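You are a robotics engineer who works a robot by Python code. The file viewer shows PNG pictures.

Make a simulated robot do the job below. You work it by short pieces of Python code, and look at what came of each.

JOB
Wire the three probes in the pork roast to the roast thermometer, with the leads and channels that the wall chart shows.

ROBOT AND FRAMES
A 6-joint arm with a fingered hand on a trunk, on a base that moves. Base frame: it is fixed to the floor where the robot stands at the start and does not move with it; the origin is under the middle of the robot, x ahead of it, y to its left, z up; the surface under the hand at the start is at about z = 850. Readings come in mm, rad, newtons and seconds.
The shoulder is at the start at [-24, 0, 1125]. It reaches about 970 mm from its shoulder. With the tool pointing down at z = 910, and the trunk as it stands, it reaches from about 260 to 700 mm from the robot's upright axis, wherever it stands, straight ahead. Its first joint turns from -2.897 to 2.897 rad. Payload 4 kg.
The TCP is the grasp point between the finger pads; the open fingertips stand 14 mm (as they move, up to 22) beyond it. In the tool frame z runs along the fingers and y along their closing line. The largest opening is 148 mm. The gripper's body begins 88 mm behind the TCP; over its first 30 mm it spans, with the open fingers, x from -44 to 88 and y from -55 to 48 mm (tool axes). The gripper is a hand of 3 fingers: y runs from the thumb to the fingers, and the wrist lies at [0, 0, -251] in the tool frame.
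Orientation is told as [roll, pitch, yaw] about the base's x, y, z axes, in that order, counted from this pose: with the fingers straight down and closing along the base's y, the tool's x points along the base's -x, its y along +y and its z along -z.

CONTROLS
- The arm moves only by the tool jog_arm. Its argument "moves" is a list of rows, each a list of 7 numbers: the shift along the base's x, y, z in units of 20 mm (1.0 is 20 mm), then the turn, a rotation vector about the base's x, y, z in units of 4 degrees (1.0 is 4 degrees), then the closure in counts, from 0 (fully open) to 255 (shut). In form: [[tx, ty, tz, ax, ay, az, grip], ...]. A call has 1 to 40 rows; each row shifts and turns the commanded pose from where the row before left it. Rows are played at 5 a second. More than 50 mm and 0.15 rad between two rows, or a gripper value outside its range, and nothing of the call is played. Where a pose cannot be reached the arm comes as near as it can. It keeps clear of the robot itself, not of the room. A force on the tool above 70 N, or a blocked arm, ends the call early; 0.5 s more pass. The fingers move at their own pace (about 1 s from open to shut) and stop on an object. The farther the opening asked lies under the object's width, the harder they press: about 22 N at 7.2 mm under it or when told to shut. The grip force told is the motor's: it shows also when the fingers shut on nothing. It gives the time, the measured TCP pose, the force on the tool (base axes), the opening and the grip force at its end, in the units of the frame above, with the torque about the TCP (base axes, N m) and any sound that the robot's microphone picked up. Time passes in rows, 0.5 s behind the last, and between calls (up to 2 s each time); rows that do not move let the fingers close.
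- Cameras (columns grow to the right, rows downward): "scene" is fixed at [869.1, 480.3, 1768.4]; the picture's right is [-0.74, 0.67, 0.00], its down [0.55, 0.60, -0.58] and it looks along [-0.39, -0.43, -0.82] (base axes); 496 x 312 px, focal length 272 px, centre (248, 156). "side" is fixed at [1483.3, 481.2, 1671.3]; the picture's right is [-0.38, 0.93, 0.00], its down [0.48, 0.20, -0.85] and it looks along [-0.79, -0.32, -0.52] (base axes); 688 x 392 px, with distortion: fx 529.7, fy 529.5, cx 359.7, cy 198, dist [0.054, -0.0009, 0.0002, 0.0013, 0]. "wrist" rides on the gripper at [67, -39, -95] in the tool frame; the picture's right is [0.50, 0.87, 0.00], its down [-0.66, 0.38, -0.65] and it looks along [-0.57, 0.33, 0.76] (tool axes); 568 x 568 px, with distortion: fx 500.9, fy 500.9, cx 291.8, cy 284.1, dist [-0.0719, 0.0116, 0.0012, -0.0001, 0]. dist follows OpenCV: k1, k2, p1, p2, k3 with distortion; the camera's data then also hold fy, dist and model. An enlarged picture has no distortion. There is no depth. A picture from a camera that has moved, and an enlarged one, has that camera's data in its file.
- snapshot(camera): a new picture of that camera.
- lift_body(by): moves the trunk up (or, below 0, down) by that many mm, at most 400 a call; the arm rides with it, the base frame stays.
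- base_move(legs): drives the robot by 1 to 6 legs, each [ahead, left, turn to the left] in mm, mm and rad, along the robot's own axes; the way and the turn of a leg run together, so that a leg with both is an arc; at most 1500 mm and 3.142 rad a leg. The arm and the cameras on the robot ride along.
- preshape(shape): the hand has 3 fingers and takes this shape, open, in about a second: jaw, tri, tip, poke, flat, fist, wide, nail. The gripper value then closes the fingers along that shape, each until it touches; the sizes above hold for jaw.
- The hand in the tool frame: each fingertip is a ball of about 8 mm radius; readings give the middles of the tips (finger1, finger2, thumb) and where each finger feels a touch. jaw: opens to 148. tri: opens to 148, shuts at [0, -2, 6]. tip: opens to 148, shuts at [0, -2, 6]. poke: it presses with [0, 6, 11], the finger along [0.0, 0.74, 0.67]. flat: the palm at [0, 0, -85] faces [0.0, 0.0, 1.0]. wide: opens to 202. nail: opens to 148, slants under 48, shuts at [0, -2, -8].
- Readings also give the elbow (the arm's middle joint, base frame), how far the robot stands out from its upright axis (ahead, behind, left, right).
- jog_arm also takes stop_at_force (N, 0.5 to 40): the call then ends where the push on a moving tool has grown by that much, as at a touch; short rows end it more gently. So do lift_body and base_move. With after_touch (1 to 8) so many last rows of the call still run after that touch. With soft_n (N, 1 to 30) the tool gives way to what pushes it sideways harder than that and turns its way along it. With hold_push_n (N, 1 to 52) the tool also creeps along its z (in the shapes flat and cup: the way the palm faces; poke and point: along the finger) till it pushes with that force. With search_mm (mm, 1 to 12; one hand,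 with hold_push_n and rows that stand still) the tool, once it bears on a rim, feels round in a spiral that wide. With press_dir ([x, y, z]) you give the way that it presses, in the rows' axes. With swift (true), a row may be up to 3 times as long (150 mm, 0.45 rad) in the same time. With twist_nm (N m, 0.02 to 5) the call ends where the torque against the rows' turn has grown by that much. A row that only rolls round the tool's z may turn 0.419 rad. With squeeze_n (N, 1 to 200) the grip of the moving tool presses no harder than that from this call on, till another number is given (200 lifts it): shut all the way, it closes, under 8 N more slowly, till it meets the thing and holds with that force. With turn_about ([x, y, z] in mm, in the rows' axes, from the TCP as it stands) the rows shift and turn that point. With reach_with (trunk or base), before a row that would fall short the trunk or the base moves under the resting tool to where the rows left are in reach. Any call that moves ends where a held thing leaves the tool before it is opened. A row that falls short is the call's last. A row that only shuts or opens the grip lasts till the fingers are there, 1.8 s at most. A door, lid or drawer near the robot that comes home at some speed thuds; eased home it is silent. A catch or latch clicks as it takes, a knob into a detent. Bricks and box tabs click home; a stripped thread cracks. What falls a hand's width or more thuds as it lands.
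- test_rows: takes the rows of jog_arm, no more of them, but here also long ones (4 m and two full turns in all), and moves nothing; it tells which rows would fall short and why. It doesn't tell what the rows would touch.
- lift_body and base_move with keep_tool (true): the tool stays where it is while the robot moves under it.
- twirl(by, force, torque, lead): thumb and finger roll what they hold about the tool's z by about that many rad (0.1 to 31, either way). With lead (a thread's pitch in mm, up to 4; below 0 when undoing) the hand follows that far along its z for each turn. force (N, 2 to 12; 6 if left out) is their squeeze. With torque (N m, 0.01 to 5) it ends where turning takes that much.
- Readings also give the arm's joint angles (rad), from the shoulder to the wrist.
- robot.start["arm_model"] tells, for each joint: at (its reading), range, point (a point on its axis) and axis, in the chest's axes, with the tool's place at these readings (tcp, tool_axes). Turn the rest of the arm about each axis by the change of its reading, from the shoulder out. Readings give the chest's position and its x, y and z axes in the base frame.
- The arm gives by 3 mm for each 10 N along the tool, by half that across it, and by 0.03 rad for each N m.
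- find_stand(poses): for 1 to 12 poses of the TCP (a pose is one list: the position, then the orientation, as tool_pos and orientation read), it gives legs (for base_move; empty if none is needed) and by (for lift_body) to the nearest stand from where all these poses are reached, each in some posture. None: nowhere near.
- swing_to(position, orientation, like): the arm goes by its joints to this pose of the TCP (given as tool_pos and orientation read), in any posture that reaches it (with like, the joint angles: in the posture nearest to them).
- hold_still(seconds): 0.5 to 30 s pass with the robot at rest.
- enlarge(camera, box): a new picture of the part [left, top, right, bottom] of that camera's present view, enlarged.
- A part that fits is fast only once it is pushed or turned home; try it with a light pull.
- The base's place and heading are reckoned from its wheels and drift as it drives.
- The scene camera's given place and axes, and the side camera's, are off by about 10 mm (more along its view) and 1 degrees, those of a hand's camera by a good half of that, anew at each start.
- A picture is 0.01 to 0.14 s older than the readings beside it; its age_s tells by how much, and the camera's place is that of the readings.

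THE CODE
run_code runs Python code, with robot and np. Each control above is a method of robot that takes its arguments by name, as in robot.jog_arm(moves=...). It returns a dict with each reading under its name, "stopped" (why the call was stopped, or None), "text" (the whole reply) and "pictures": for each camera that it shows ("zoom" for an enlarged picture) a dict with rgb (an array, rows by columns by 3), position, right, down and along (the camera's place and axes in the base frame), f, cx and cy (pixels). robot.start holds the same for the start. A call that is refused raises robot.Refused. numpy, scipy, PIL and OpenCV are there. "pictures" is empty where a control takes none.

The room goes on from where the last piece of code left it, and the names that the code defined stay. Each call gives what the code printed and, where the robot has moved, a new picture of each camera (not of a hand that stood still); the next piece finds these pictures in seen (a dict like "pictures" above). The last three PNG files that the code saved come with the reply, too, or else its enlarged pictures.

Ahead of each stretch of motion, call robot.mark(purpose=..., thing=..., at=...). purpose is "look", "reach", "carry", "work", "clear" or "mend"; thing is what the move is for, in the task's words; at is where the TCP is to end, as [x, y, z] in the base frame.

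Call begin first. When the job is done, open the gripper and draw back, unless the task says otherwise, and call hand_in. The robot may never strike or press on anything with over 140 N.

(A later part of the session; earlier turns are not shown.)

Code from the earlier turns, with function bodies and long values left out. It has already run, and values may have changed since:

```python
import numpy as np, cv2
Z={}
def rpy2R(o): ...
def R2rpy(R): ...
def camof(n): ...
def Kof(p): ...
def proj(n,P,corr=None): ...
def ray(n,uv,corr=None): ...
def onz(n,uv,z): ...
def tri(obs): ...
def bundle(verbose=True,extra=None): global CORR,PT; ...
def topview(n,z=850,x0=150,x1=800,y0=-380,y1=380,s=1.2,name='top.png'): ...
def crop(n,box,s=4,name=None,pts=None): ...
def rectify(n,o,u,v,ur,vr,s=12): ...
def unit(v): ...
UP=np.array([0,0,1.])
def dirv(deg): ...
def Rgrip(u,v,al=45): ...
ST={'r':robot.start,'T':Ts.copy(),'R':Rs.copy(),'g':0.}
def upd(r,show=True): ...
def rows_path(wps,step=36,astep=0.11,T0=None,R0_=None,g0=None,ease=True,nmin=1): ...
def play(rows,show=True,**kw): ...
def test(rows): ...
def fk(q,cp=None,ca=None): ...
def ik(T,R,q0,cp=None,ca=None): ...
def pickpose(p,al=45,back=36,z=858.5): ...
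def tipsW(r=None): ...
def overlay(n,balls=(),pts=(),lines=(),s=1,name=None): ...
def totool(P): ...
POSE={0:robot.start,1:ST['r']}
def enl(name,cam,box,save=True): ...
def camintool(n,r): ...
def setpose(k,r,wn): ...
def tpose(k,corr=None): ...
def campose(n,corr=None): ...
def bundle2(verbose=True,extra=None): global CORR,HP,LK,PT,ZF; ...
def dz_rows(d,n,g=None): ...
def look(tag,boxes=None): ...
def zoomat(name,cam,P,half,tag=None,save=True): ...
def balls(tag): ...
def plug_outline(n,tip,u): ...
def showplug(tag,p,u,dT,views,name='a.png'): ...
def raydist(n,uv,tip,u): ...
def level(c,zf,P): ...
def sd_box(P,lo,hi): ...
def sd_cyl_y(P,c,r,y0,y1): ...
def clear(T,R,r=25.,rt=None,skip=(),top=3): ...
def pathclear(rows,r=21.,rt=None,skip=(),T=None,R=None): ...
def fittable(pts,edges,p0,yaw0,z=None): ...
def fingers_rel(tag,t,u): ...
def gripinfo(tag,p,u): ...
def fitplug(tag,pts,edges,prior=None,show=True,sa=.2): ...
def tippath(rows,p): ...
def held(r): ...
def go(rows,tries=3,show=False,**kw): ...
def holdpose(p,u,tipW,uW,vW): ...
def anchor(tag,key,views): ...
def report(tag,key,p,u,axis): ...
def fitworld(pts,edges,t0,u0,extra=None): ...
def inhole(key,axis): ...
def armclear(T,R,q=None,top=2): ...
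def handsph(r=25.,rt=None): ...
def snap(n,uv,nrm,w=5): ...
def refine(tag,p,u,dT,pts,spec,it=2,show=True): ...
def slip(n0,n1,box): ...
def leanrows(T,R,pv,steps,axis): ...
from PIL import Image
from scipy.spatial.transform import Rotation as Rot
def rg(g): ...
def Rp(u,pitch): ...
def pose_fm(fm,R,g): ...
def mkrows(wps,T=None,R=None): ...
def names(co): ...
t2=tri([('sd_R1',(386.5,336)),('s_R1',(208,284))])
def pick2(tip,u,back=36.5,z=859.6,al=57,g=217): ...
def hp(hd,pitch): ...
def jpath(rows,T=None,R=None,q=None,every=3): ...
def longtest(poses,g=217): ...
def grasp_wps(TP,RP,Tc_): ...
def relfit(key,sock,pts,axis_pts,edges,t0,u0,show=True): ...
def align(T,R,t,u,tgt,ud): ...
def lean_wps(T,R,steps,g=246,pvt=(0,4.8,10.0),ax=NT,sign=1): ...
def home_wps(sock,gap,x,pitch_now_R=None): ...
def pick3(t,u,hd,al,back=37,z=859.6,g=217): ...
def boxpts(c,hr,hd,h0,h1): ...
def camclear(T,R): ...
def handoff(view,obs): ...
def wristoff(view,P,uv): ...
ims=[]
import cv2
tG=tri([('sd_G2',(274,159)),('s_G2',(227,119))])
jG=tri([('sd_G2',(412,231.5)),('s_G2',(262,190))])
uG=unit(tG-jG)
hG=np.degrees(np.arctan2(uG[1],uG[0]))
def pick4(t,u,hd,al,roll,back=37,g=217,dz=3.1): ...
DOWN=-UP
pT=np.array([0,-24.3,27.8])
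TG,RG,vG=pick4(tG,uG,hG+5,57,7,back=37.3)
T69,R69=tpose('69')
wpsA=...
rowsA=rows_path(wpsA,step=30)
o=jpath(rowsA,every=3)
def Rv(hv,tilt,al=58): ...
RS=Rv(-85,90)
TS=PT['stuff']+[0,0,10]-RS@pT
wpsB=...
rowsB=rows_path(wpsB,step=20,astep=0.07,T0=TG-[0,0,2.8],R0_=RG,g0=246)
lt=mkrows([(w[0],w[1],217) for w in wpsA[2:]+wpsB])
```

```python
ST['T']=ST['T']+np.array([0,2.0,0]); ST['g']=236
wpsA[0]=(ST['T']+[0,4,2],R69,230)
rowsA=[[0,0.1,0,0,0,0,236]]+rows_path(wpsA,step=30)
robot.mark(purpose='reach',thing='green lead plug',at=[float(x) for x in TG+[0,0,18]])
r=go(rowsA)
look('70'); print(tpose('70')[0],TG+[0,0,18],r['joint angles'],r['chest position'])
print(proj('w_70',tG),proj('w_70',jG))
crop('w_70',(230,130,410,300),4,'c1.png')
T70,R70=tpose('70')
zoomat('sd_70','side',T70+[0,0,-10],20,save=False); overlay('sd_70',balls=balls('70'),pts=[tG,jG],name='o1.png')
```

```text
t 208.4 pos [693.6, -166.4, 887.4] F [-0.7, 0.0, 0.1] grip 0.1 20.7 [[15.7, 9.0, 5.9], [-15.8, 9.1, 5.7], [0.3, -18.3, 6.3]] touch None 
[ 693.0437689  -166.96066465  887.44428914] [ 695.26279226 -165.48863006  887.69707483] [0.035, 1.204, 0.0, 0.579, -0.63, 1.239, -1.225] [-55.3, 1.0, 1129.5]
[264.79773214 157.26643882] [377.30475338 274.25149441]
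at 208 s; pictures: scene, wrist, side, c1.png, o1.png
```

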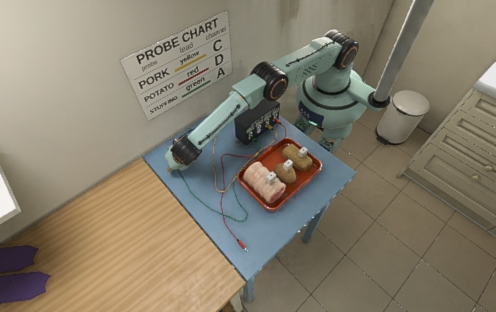

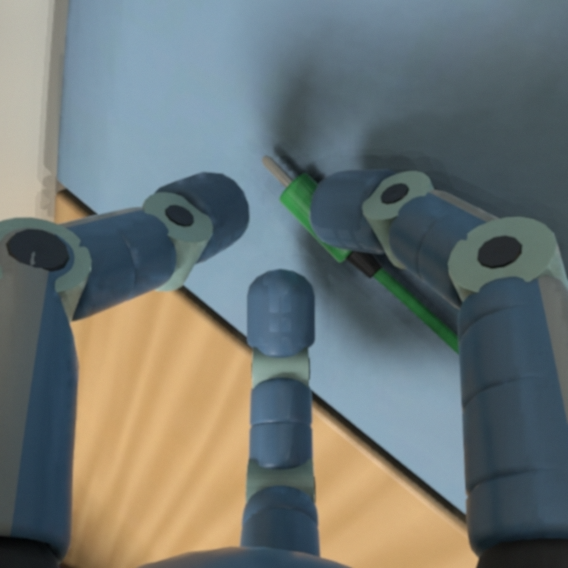

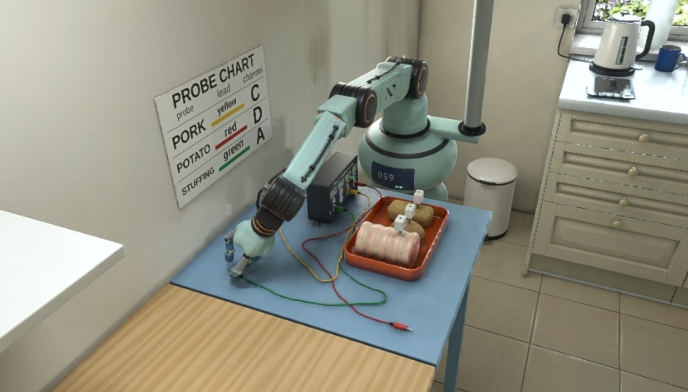

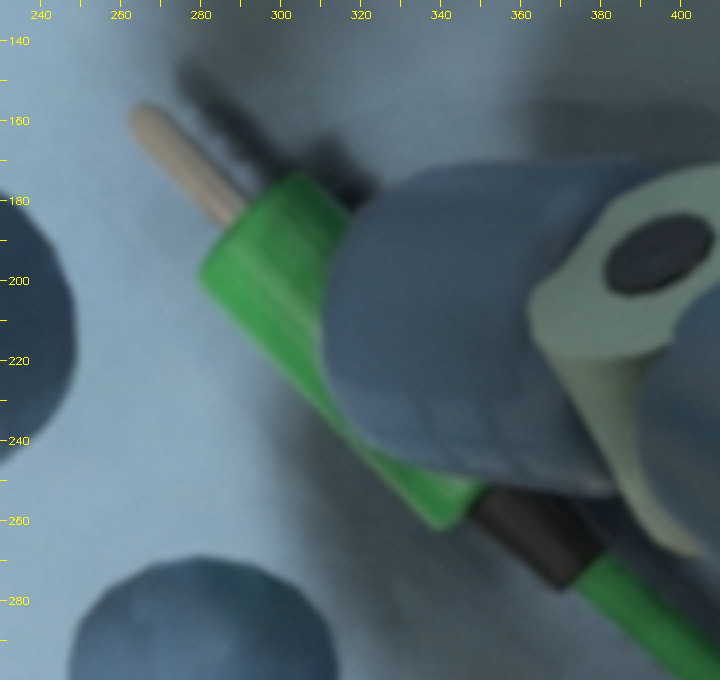

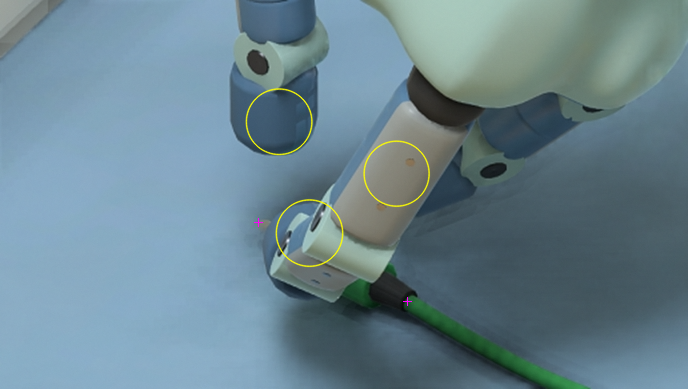

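```python
d=handoff('w_70',[(tG,(263,157)),(jG,(376.5,272.5))])
Tc_=T70+d; ST['T'],ST['R']=Tc_,R70
h0=(Tc_-TG)[2]
wps=[(TG+[0,0,h0*0.55],RG,217),(TG+[0,0,h0*0.2],RG,217),(TG+[0,0,0.8],RG,217),(TG+[0,0,-0.4],RG,226),(TG+[0,0,-1.6],RG,235),(TG+[0,0,-2.6],RG,245),(TG+[0,0,-2.6],RG,246)]
def go2(wps,tries=3,**kw):
    """play waypoints as rows; after a false slip alarm go on from the point of the path that was reached"""
    T,R=ST['T'].copy(),ST['R'].copy()
    for k in range(tries):
        r=robot.jog_arm(moves=mkrows(wps,T,R),**kw); upd(r,show=False)
        print(r['t'],r['stopped'],r['tool_pos'],r['wrist_force'],r['gripper_width'],r['grip_force'],r['fingertips'],r.get('touch'),r.get('heard'))
        if not(r['stopped'] and 'left the tool' in r['stopped']) or not r.get('touch'): break
        P=[(T,R,None)]+list(wps); Tm=np.array(r['tool_pos']); Rm=rpy2R(r['orientation']); best=None
        for i in range(len(P)-1):
            for s in np.linspace(0,1,11):
                Ti=P[i][0]*(1-s)+P[i+1][0]*s; Ri=Rot.from_rotvec(s*Rot.from_matrix(P[i+1][1]@P[i][1].T).as_rotvec()).as_matrix()@P[i][1]
                e=np.sum((Ti-Tm)**2)+(200*Rot.from_matrix(Ri@Rm.T).magnitude())**2
                if best is None or e<=best[0]+1e-9: best=(e,i,Ti,Ri)
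        _,i,T,R=best; wps=wps[i:]
    return r
robot.mark(purpose='reach',thing='green lead plug',at=[float(x) for x in TG+[0,0,-2.6]])
r=go2(wps,squeeze_n=10)
look('71'); print(tpose('71')[0],balls('71'))
crop('w_71',(195,150,365,310),4,'c1.png')
```

```text
hand offset [0.03 0.54] [ 0.6 -0.7 -0.6  0.7]
210.1 None [696.1, -164.9, 868.2] [-0.4, -0.2, 0.7] 14.7 10.3 [[10.2, 2.8, 3.0], [-9.2, 2.4, 3.3], [0.0, -6.5, 1.9]] [[5.2, 4.5, 7.6], [-6.0, 4.6, 8.5], [1.3, -5.4, 7.0]] None
[ 695.97617958 -165.47407218  868.09871215] [(array([ 686.54085144, -163.51905084,  862.80414186]), 8), (array([ 705.56639295, -166.48669947,  865.21906052]), 8), (array([ 694.90078587, -171.88105734,  870.01027423]), 8)]
at 210 s; pictures: scene, wrist, side, c1.png
```

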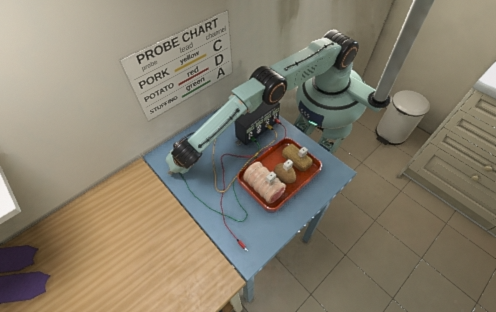

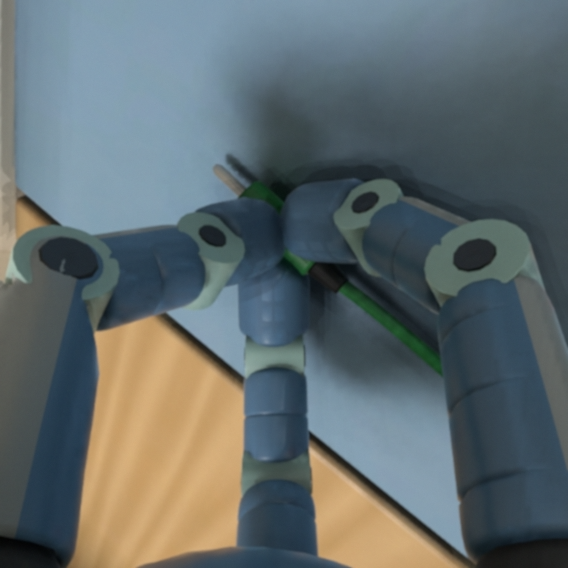

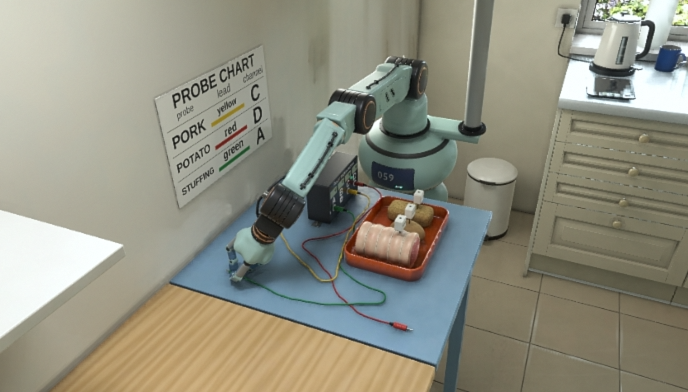

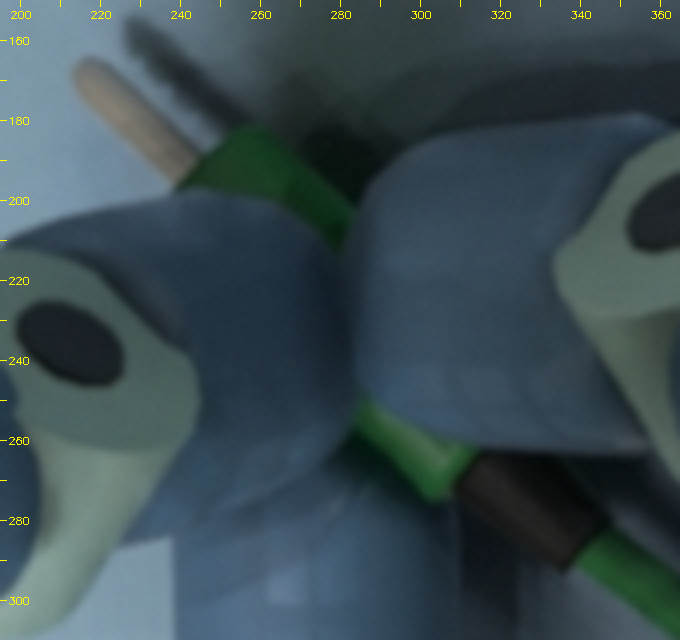

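```python
T71,R71=tpose('71'); ST['T'],ST['R']=T71,R71
wps=[(T71+[0,0,14],R71,246),(T71+[-22,16,58],Rv(-95,7),246),(np.array([622,-75,975.]),Rv(-90,35),246),(np.array([555,5,1015.]),Rv(-86,68),246)]
rows=rows_path(wps,step=18,astep=0.065)
print(len(rows)); o=jpath(rows,every=4)
robot.mark(purpose='carry',thing='green lead plug to the stuffing probe',at=[float(x) for x in TS])
r=go(rows)
look('72')
enl('sd_72','side',[215,120,455,350])
crop('w_72',(195,150,365,310),4,'c1.png')
```

```text
23
0 [ 696. -165.  874.] [ 0.04  1.24  0.54 -0.62  1.23 -1.23] 0.0 [(102.6, 'wall', 'tmid'), (161.3, 'tray', 'palm')] ([(132.8, 'therm')], np.float64(0.0))
4 [ 673. -148.  928.] [ 0.07  1.1   0.61 -0.43  1.33 -1.44] 0.0 [(109.8, 'wall', 'tmid'), (166.4, 'tray', 'f1mid')] ([(171.4, 'wall')], np.float64(0.0))
8 [ 647. -113.  956.] [ 0.1   0.9   0.88 -0.18  1.22 -1.57] 0.0 [(132.0, 'wall', 'tmid'), (152.9, 'tray', 'f1mid')] ([(172.0, 'wall')], np.float64(0.0))
12 [620. -73. 976.] [ 0.14  0.78  1.06  0.09  1.18 -1.75] 0.0 [(131.2, 'pork', 'f1dist'), (131.3, 'tray', 'f1dist')] ([(155.7, 'wall')], np.float64(0.0))
16 [592. -38. 995.] [ 0.19  0.71  1.18  0.35  1.22 -1.93] 0.0 [(106.9, 'pork', 'f1dist'), (118.6, 'tray', 'f1dist')] ([(125.4, 'wall')], np.float64(0.0))
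20 [ 563.   -4. 1011.] [ 0.23  0.67  1.29  0.59  1.29 -2.1 ] 0.0 [(86.4, 'pork', 'f1dist'), (111.8, 'therm', 'cam')] ([(102.2, 'wall')], np.float64(0.0))
22 [ 555.    5. 1015.] [ 0.24  0.66  1.32  0.65  1.32 -2.15] 0.0 [(83.2, 'pork', 'f1dist'), (105.7, 'therm', 'cam')] ([(97.8, 'wall')], np.float64(0.0))
t 215.1 pos [554.9, 6.2, 1015.2] F [0.6, 0.5, -0.4] grip 0.0 5.0 [[9.5, 4.7, 5.9], [-9.2, 4.4, 6.5], [-0.2, -11.3, 6.3]] touch None
at 215 s; pictures: scene, wrist, side, sd_72.png, c1.png
```

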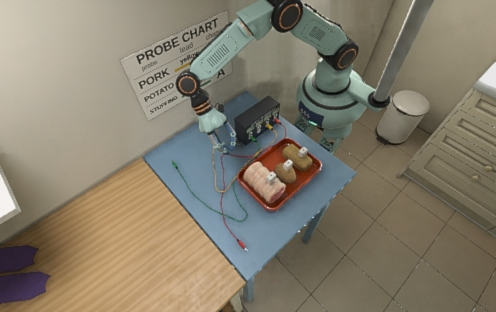

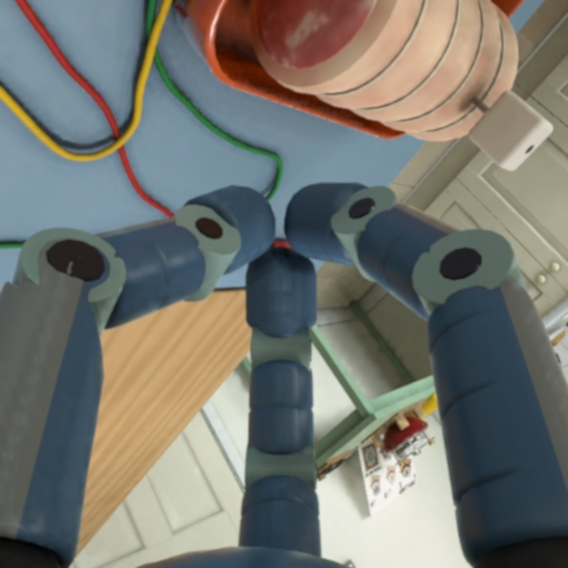

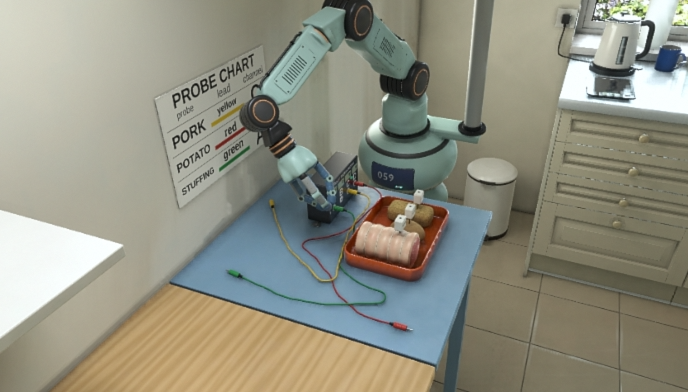

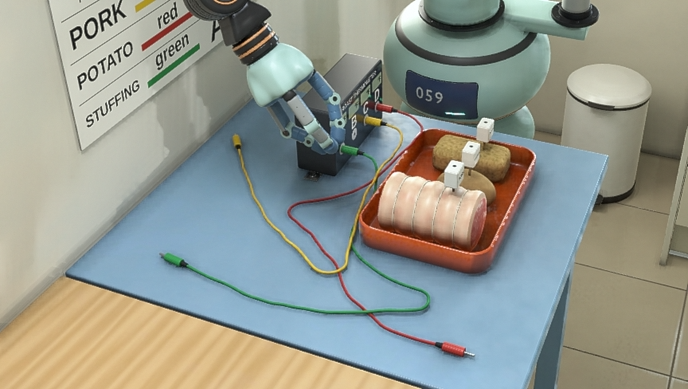

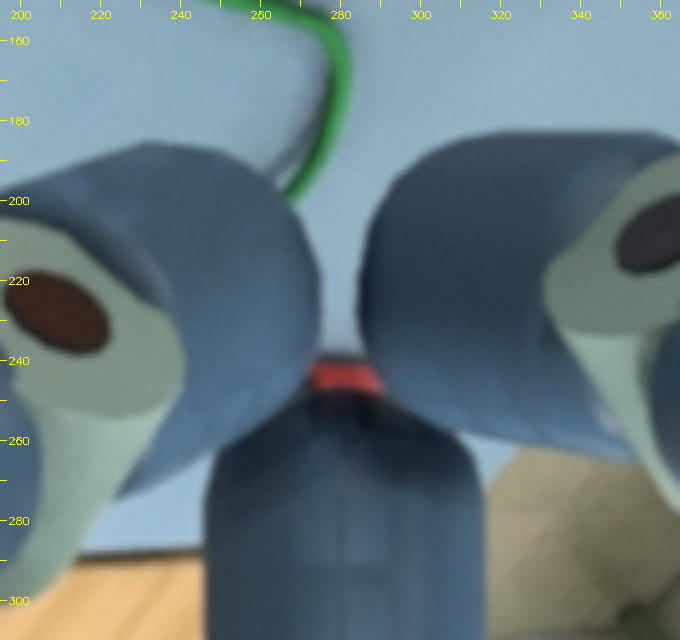

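```python
zoomat('sd_G2','side',np.array([694,-172,856.5]),22); zoomat('s_G2','scene',np.array([694,-172,856.5]),20)
for k in ['38','39','51','52','59','60','70','71']:
    T_,R_=tpose(k); print(k,T_.round(1),POSE[k]['tool_pos'],POSE[k]['wrist_force'],[b[0].round(1).tolist() for b in balls(k)])
```

```text
38 [487.4 -39.7 870.1] [487.6, -39.8, 869.3] [0.0, 0.3, 0.0] [[484.4, -22.9, 859.5], [499.8, -51.9, 859.7], [470.0, -47.6, 875.6]]
39 [488.2 -42.2 866.9] [488.5, -42.5, 867.4] [-0.2, -0.5, -0.2] [[485.0, -33.2, 862.2], [493.6, -52.5, 863.1], [481.5, -45.6, 869.4]]
51 [661.7 241.5 889.2] [660.9, 242.4, 889.6] [0.1, 0.3, -0.2] [[676.6, 235.4, 880.1], [644.8, 238.4, 878.8], [664.7, 259.3, 894.8]]
52 [660.9 239.1 867.4] [661.1, 239.6, 867.7] [0.3, -0.3, 0.1] [[672.5, 237.2, 863.2], [651.4, 240.4, 864.3], [662.0, 246.4, 869.5]]
59 [ 376.4 -214.4  887.4] [377.3, -214.4, 887.7] [-0.9, 0.3, -0.5] [[371.1, -199.1, 877.3], [389.5, -225.9, 878.0], [360.3, -226.2, 892.5]]
60 [ 375.7 -215.2  867.2] [375.4, -214.7, 867.4] [-0.7, 0.6, 0.8] [[371.2, -206.7, 863.0], [382.3, -223.0, 863.5], [369.8, -219.3, 869.9]]
70 [ 693.  -167.   887.4] [693.6, -166.4, 887.4] [-0.7, 0.0, 0.1] [[679.3, -161.0, 875.7], [710.3, -164.7, 879.6], [689.8, -185.4, 892.3]]
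71 [ 696.  -165.5  868.1] [696.1, -164.9, 868.2] [-0.4, -0.2, 0.7] [[686.5, -163.5, 862.8], [705.6, -166.5, 865.2], [694.9, -171.9, 870.0]]
at 215 s; pictures: sd_G2.png, s_G2.png
```

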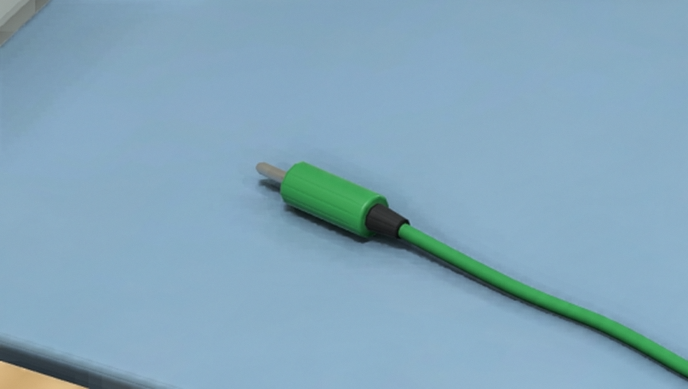

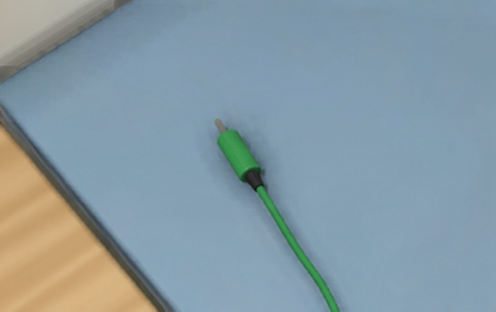

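```python
tG2=tri([('sd_G2',(257,166)),('s_G2',(217,120))]); jG2=tri([('sd_G2',(403,230)),('s_G2',(259,188))]); print(tG2,jG2,np.linalg.norm(tG2-jG2))
print('in grip',onz('w_71',(214,165.5),ZF),onz('w_71',(343.5,287),ZF))
print('red in grip',onz('w_52',(211,167),ZF),onz('w_52',(343,282),ZF), 'R2 seen',onz('w_52',(269,9),ZF),t2)
tG2[2]=jG2[2]=ZF; uG2=unit(tG2-jG2); hG2=np.degrees(np.arctan2(uG2[1],uG2[0])); print(hG2)
for sk,roll in [(0,0),(0,4),(2,4),(3,3),(4,3),(6,0),(8,0),(10,0)]:
    T_,R_,v_=pick4(tG2,uG2,hG2+sk,57,roll)
    q,e=ik(T_-[0,0,3],R_,np.array([0,1,0,0.8,-0.6,1.2,-0.8])); print(sk,roll,q.round(2),round(e,1))
zoomat('sd_b','side',np.array([60,0,800.]),75); zoomat('s_b','scene',np.array([60,60,600.]),70)
```

```text
[ 693.69070317 -200.21897108  856.25050655] [ 701.12729244 -148.91038898  856.40114816] 51.84492404974158
in grip [ 692.88607642 -200.40751897  856.49016219] [ 701.0742265  -148.54614055  856.49016219]
red in grip [664.89193474 274.18239993 856.49016219] [659.1578516  222.73090635 856.49016219] R2 seen [710.95705524 274.60475015 856.49016219] [709.86310966 276.35814168 855.92210602]
-98.24693645204543
0 0 [ 0.05  1.4   0.    0.21 -0.57  1.42 -1.39] 13.6
0 4 [ 0.04  1.4   0.    0.21 -0.58  1.4  -1.35] 3.9
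2 4 [ 0.04  1.4   0.    0.21 -0.58  1.4  -1.38] 1.1
3 3 [ 0.04  1.4   0.    0.21 -0.58  1.4  -1.41] 2.0
4 3 [ 0.04  1.4   0.    0.21 -0.58  1.39 -1.42] 0.6
6 0 [ 0.05  1.4   0.    0.21 -0.58  1.4  -1.48] 5.0
8 0 [ 0.05  1.4   0.    0.21 -0.58  1.39 -1.51] 2.1
10 0 [ 0.05  1.35  0.    0.32 -0.59  1.33 -1.5 ] 0.0
at 215 s; pictures: sd_b.png, s_b.png
```

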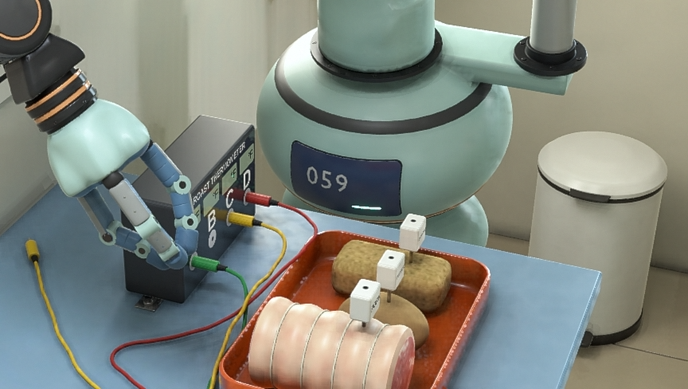

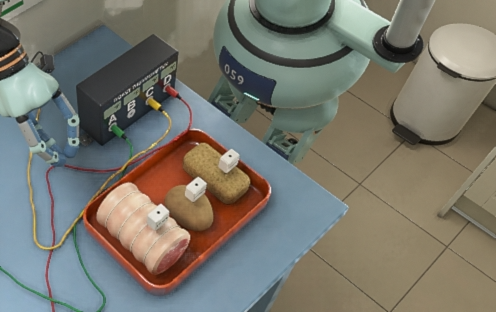

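```python
TG,RG,vG=pick4(tG2,uG2,hG2+5,57,5,back=37.3)
q,e=ik(TG-[0,0,3],RG,np.array([0,1,0,0.8,-0.6,1.2,-0.8])); print(q.round(2),e)
T72,R72=tpose('72'); ST['T'],ST['R']=T72,R72
wps=[(np.array([622,-75,972.]),Rv(-89,33),225),(TG+[-20,13,55],Rv(-92,6),217),(TG+[0,0,16],RG,217)]
rows=rows_path(wps,step=28,astep=0.11)
print(len(rows),robot.test_rows(moves=rows+[[0,0,-1.0,0,0,0,217]])['text'].split('\n')[0])
robot.mark(purpose='mend',thing='green lead plug',at=[float(x) for x in TG+[0,0,16]])
r=go(rows)
look('73'); T73,R73=tpose('73'); print(T73,TG+[0,0,16],r['joint angles'])
print(proj('w_73',tG2),proj('w_73',jG2))
crop('w_73',(230,130,410,300),4,'c1.png')
zoomat('sd_73','side',T73+[0,0,-10],20,save=False); overlay('sd_73',balls=balls('73'),pts=[tG2,jG2],name='o1.png')
```

```text
[ 0.04  1.25  0.    0.53 -0.61  1.22 -1.32] 1.3791630123116423e-13
14 every row is in reach
t 218.4 pos [699.0, -169.5, 887.1] F [-0.4, 0.3, 0.4] grip 0.0 21.2 [[16.0, 9.5, 5.4], [-15.6, 8.5, 5.5], [0.5, -19.3, 6.4]] touch None 
[ 698.72905004 -169.49244842  885.95412318] [ 697.61698442 -167.93099539  885.74562273] [0.044, 1.234, 0.0, 0.515, -0.606, 1.251, -1.34]
[263.09858151 151.30802891] [377.95474567 268.60046573]
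at 218 s; pictures: scene, wrist, side, c1.png, o1.png
```

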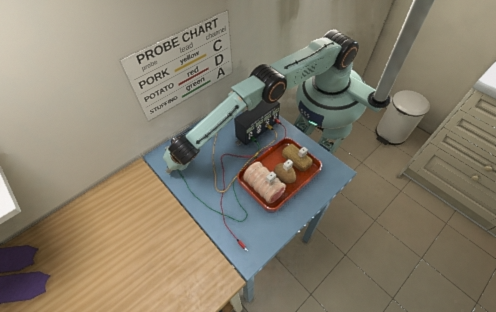

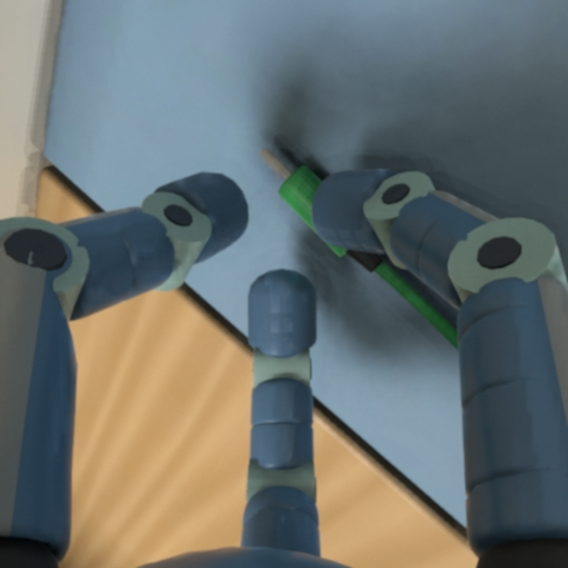

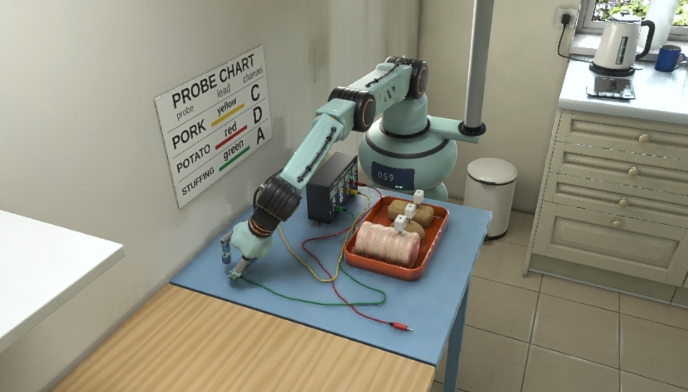

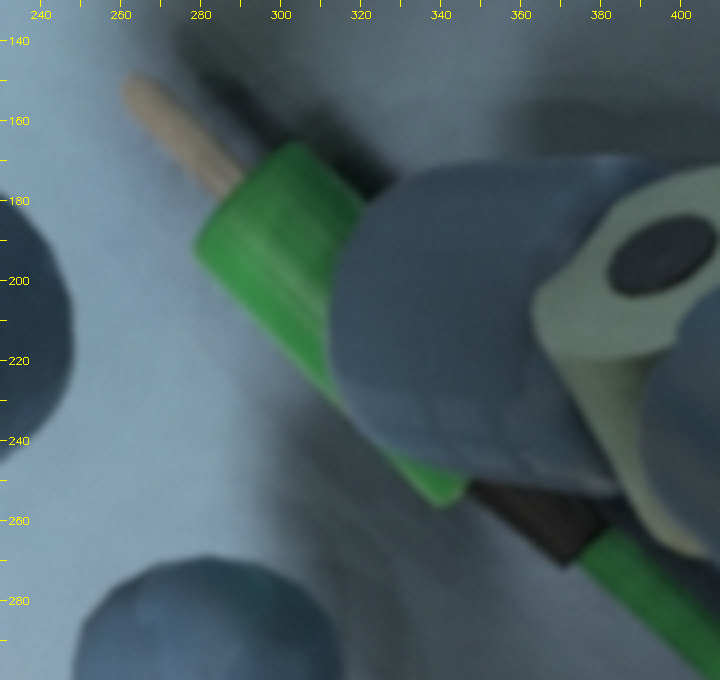

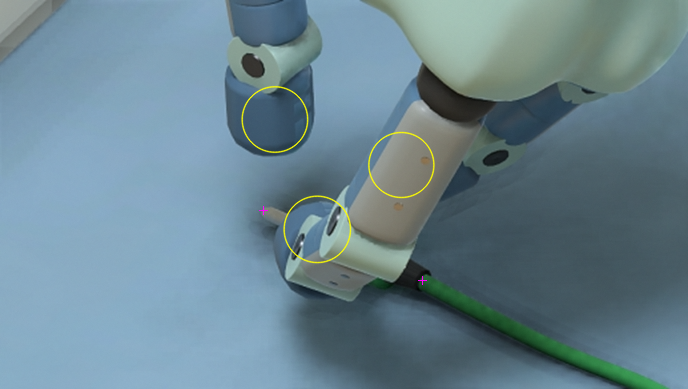

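```python
d=handoff('w_73',[(tG2,(261.5,150)),(jG2,(377.5,266.5))])
Tc_=T73+d+[0,0,0.3]; ST['T'],ST['R']=Tc_,R73
h0=(Tc_-TG)[2]
wps=[(TG+[0,0,h0*0.5],RG,217),(TG+[0,0,h0*0.1],RG,217),(TG+[0,0,-0.9],RG,217)]
robot.mark(purpose='mend',thing='green lead plug',at=[float(x) for x in TG+[0,0,-3.4]])
r=go2(wps)
look('74'); print(tpose('74')[0],TG,[b[0].round(1) for b in balls('74')])
crop('w_74',(195,140,385,310),4,'c1.png')
```

```text
hand offset [0.26 0.57] [ 0.6 -0.4 -0.5  0.4]
219.5 None [696.3, -166.2, 869.1] [-0.8, 0.4, 1.2] 22.0 0.1 [[14.7, 8.1, 5.8], [-15.6, 8.5, 5.5], [0.5, -19.3, 6.4]] [[10.3, 11.1, 13.0], None, None] None
[ 696.5285835  -167.19323671  868.6362504 ] [ 697.61698442 -167.93099539  869.74562273] [array([ 682.9, -162.8,  858.1]), array([ 713.1, -164.1,  860.8]), array([ 694.5, -186.7,  873.8])]
at 219 s; pictures: scene, wrist, side, c1.png
```

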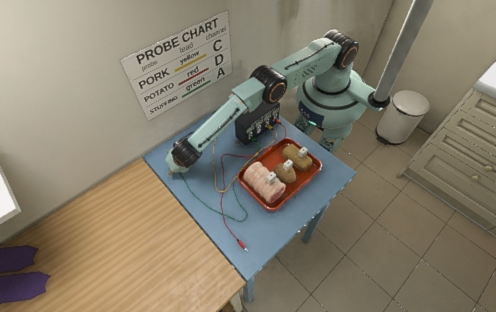

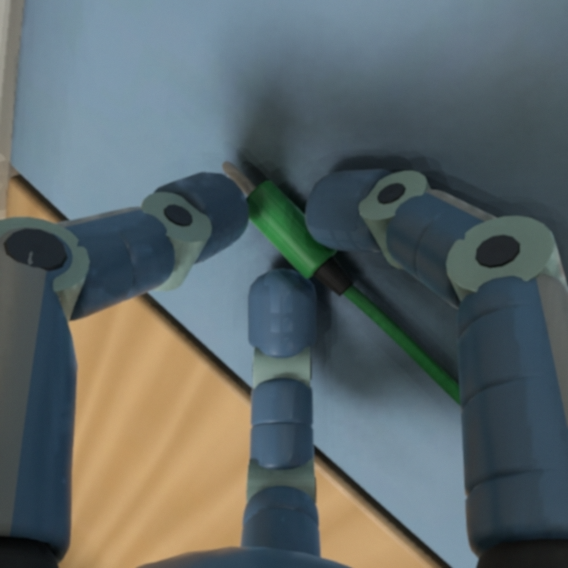

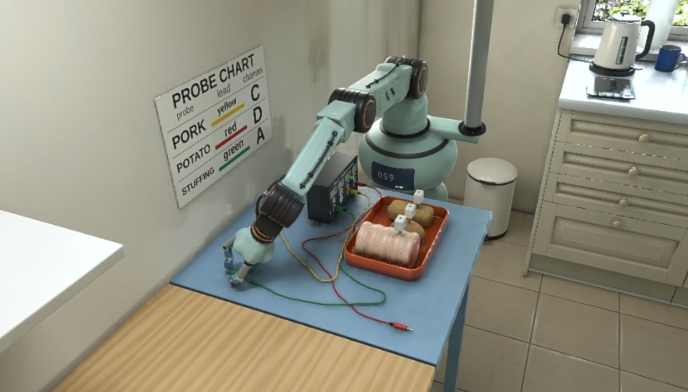

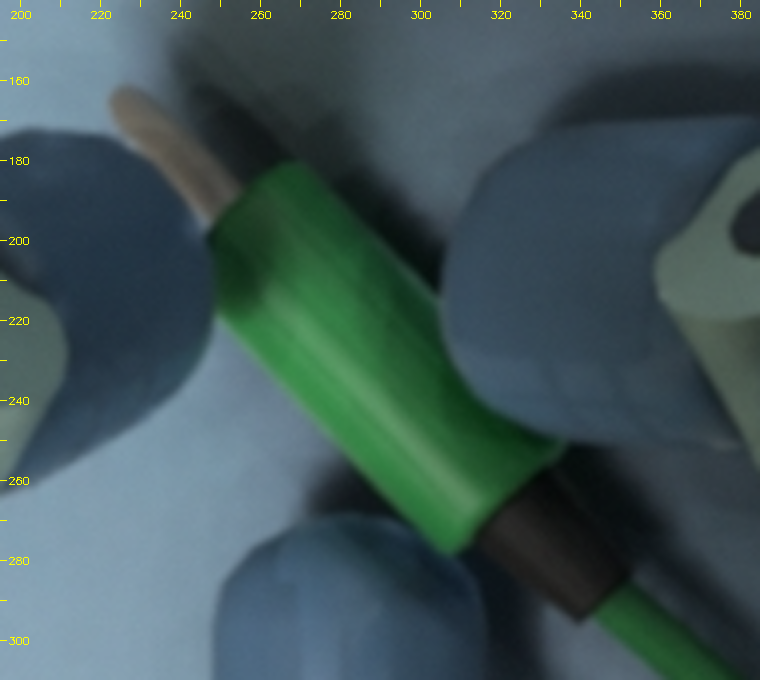

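```python
d=handoff('w_74',[(tG2,(223,163)),(jG2,(346.5,290))])
T74,R74=tpose('74'); Tc_=T74+d; print(Tc_,TG)
ST['T'],ST['R']=Tc_,R74
B=np.array([TG[0],TG[1],Tc_[2]]); B[:2]=Tc_[:2]+0.7*(TG[:2]-Tc_[:2])
wps=[(B+[0,0,-0.8],R74,226),(B+[0,0,-1.8],R74,235),(B+[0,0,-2.7],R74,245),(B+[0,0,-2.7],R74,246)]
r=go2(wps,squeeze_n=10)
look('75'); print(tpose('75')[0],[b[0].round(1) for b in balls('75')])
crop('w_75',(195,150,365,310),4,'c1.png')
ST['T'],ST['R']=tpose('75')
robot.mark(purpose='carry',thing='green lead plug to the stuffing probe',at=[float(x) for x in TS])
r=go2([(ST['T']+[0,0,4],ST['R'],246),(ST['T']+[-0.5,0.5,12],ST['R'],246)])
look('76'); crop('w_76',(195,150,365,310),4,'c2.png')
```

```text
hand offset [ 0.61 -0.01] [ 0.5 -0.4 -0.5  0.4]
[ 697.14257055 -167.20253001  868.6362504 ] [ 697.61698442 -167.93099539  869.74562273]
220.7 None [697.7, -166.3, 866.4] [0.4, 0.7, 2.1] 16.9 4.9 [[10.7, 3.9, 3.3], [-11.1, 4.7, 2.4], [0.2, -10.3, 3.1]] [[4.4, 5.4, 5.2], [-6.0, 6.0, 4.8], [2.3, -9.4, 10.5]] None
[ 697.38578085 -166.94143362  866.69351586] [array([ 687.3, -164.9,  860.9]), array([ 709. , -165. ,  863.1]), array([ 696.3, -177.2,  869.8])]
221.8 stopped in row 2: the held thing left the tool; the commanded pose is now the measured one [697.4, -166.9, 872.3] [-1.1, -0.2, -0.3] 14.4 10.6 [[9.5, 3.2, 4.6], [-10.1, 3.1, 3.4], [0.2, -6.7, 1.2]] [[6.5, 5.1, 10.0], [-6.2, 6.2, 10.9], None] None
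222.6 None [695.9, -166.0, 879.5] [0.4, 0.2, 0.4] 13.1 9.8 [[10.3, 3.5, 3.4], [-9.5, 3.7, 3.0], [0.2, -6.7, 1.2]] [[5.1, 2.9, 7.3], [-5.3, 4.4, 10.2], None] None
at 223 s; pictures: scene, wrist, side, c1.png, c2.png
```

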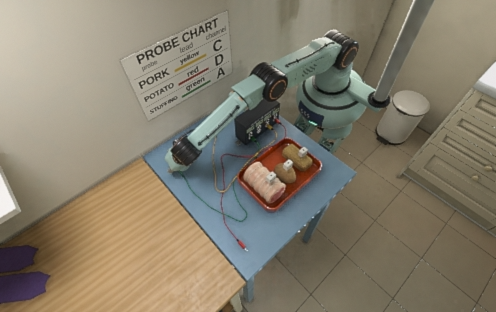

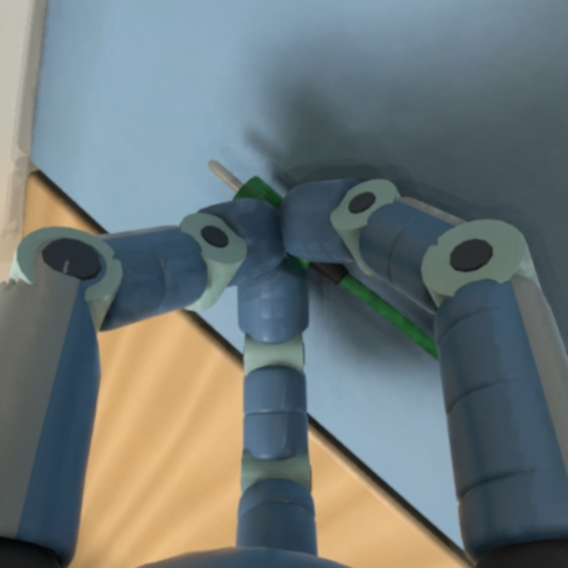

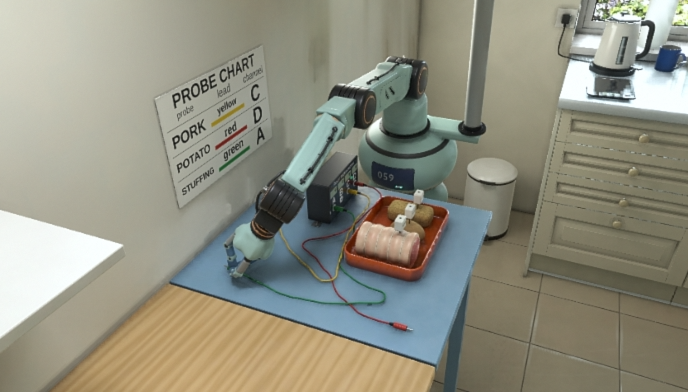

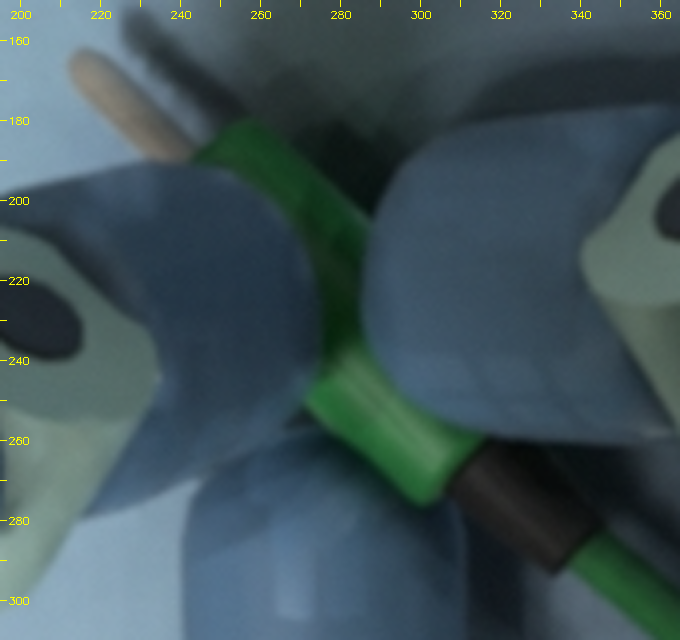

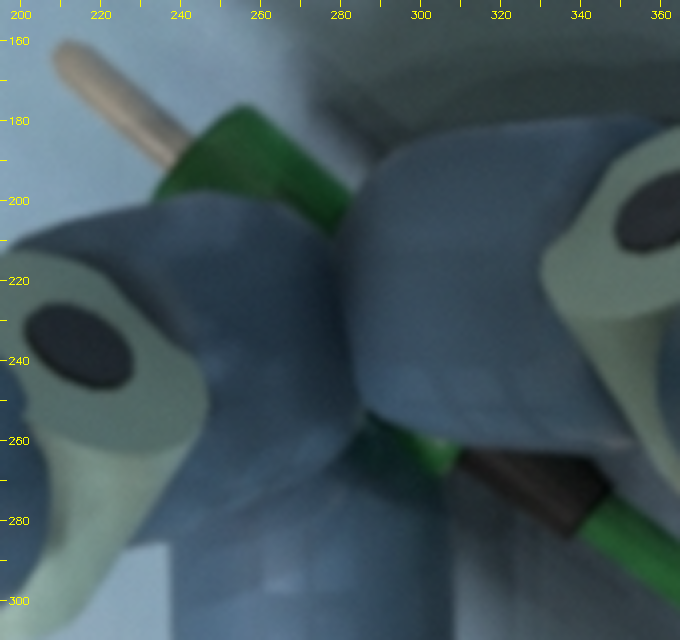

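```python
T76,R76=tpose('76'); print(T76,[b[0].round(1) for b in balls('76')])
zoomat('sd_76','side',T76+[0,0,-8],16); zoomat('s_76','scene',T76+[0,0,-8],16)
for tg in ['54','61','71','76']:
    im=Z['w_'+tg]['rgb'][150:330,170:420]
    ims.append(cv2.resize(im,None,fx=2.6,fy=2.6,interpolation=cv2.INTER_CUBIC))
Image.fromarray(np.vstack([np.hstack(ims[-4:-2]),np.hstack(ims[-2:])])).save('cmp.png')
```

```text
[ 696.46855332 -166.93797123  879.19320946] [array([ 686.7, -165.3,  873.5]), array([ 706.4, -166. ,  875.5]), array([ 695.7, -173.2,  881.8])]
at 223 s; pictures: sd_76.png, s_76.png, cmp.png
```

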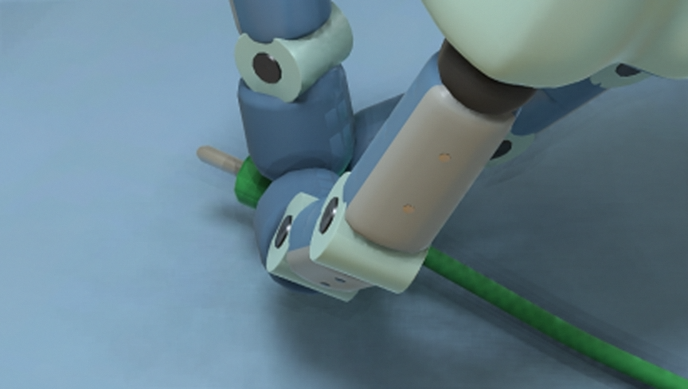

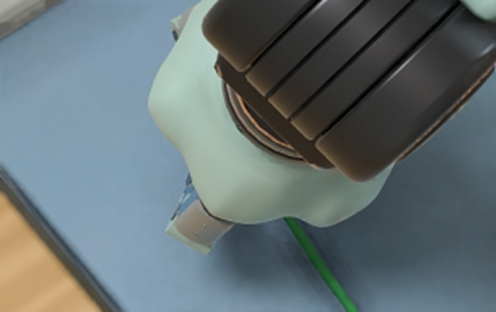

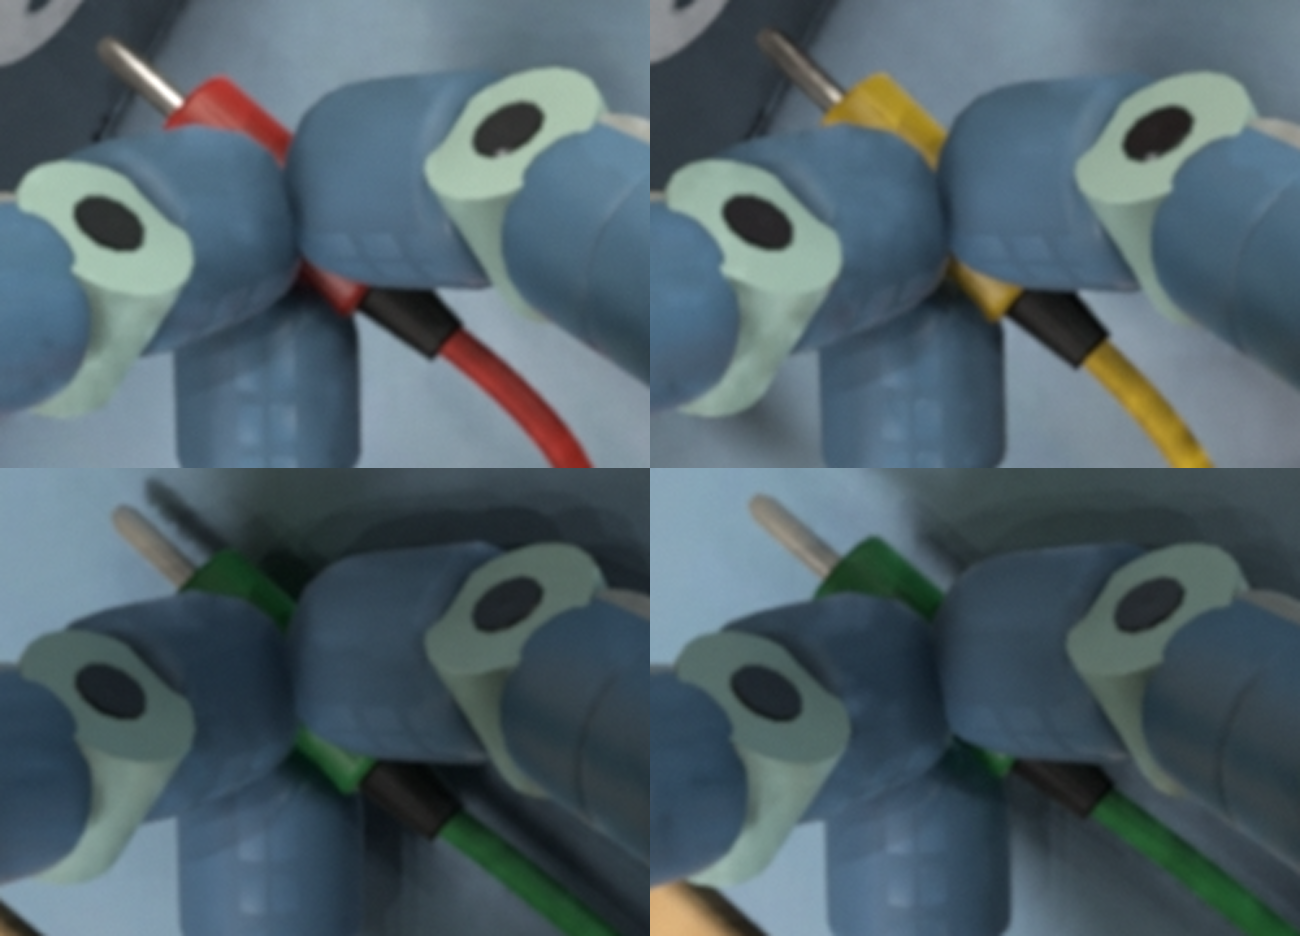

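```python
tt,uu=relfit('stuff',{},[('w_76',(209,161.5),0,1),('sd_76',(198,151.5),0,0.7),('w_76',(343,277.5),52,0.7)],[('w_76',(238,186),1),('sd_76',(236,165),0.7),('sd_76',(432,260),0.2)],[('w_76',(260,179),6),('w_76',(281,198),6),('w_76',(288,255),6),('w_76',(303,268),6)],T76+R76@pT,uG2)
print(tt, R76.T@(tt-T76),R76.T@uu)
print('dot shifts', ST['r']['fingertips'], ST['r']['touch'], ST['r']['gripper_width'],ST['r']['grip_force'])
for tg,p_,u_ in [('54',[-0.35,-24.49,28.11],[-0.0217,-0.851,0.525]),('61',[1.6,-23.99,27.54],[0.026,-0.844,0.536]),('76',R76.T@(tt-T76),R76.T@uu)]:
    p_=np.array(p_);u_=unit(np.array(u_)); c=np.array([0,2.8,3.0]); s=(p_-c)@u_; a=p_-u_*s-c; print(tg,'back %.1f'%s,'axis-from-finger-mid',a.round(1),np.linalg.norm(a[1:]).round(1))
```

```text
off {} 
tip-sock [ 370.09 -367.48  -80.02] u [-0.09  -0.991  0.099] yaw -95.2 pitch 5.7 res [ 0.08  0.03  0.04 -0.08 -0.22  0.27 -0.18  0.21 -0.15  0.11  0.32 -0.04
 -0.23 -0.51 -0.31 -0.27]
[ 694.31049013 -203.01393365  869.73916936] [  1.00312046 -25.02896677  27.71381871] [ 0.02594136 -0.88659764  0.46181345]
dot shifts [[10.3, 3.5, 3.4], [-9.5, 3.7, 3.0], [0.2, -6.7, 1.2]] [[5.1, 2.9, 7.3], [-5.3, 4.4, 10.2], None] 13.1 9.8
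54 back 36.4 axis-from-finger-mid [0.4 3.7 6. ] 7.0
61 back 35.8 axis-from-finger-mid [0.7 3.4 5.4] 6.4
76 back 36.1 axis-from-finger-mid [0.1 4.2 8. ] 9.1
at 223 s; pictures: none, as the robot has not moved
```

```python
print('stale grip value:',ST['g'])
_go2=go2
def go2(wps,**kw):
    r=_go2(wps,**kw); ST['g']=float(wps[-1][2]); return r
ST['T'],ST['R']=T76,R76
B=np.array([T76[0]+0.9,T76[1]-0.3,TG[2]])
robot.mark(purpose='mend',thing='green lead plug',at=[float(x) for x in B+[0,0,-2.2]])
r=go2([(B+[0,0,3],R76,246),(B+[0,0,0.2],R76,246),(B+[0,0,0.2],R76,232),(B+[0,0,0.3],R76,219)])
look('77'); T77,R77=tpose('77'); print(T77,[b[0].round(1) for b in balls('77')])
crop('w_77',(195,140,385,310),4,'c1.png')
```

```text
stale grip value: 217.0
223.9 None [697.2, -167.2, 870.5] [0.1, -0.3, -0.3] 21.7 0.1 [[15.8, 9.1, 5.7], [-16.2, 9.2, 5.9], [-0.1, -18.0, 6.7]] [[11.6, 12.8, 14.6], None, None] None
[ 696.60462151 -167.52840053  870.39241123] [array([ 682. , -162.2,  859.3]), array([ 713.9, -164.1,  861.9]), array([ 695.3, -186.2,  874.7])]
at 224 s; pictures: scene, wrist, side, c1.png
```

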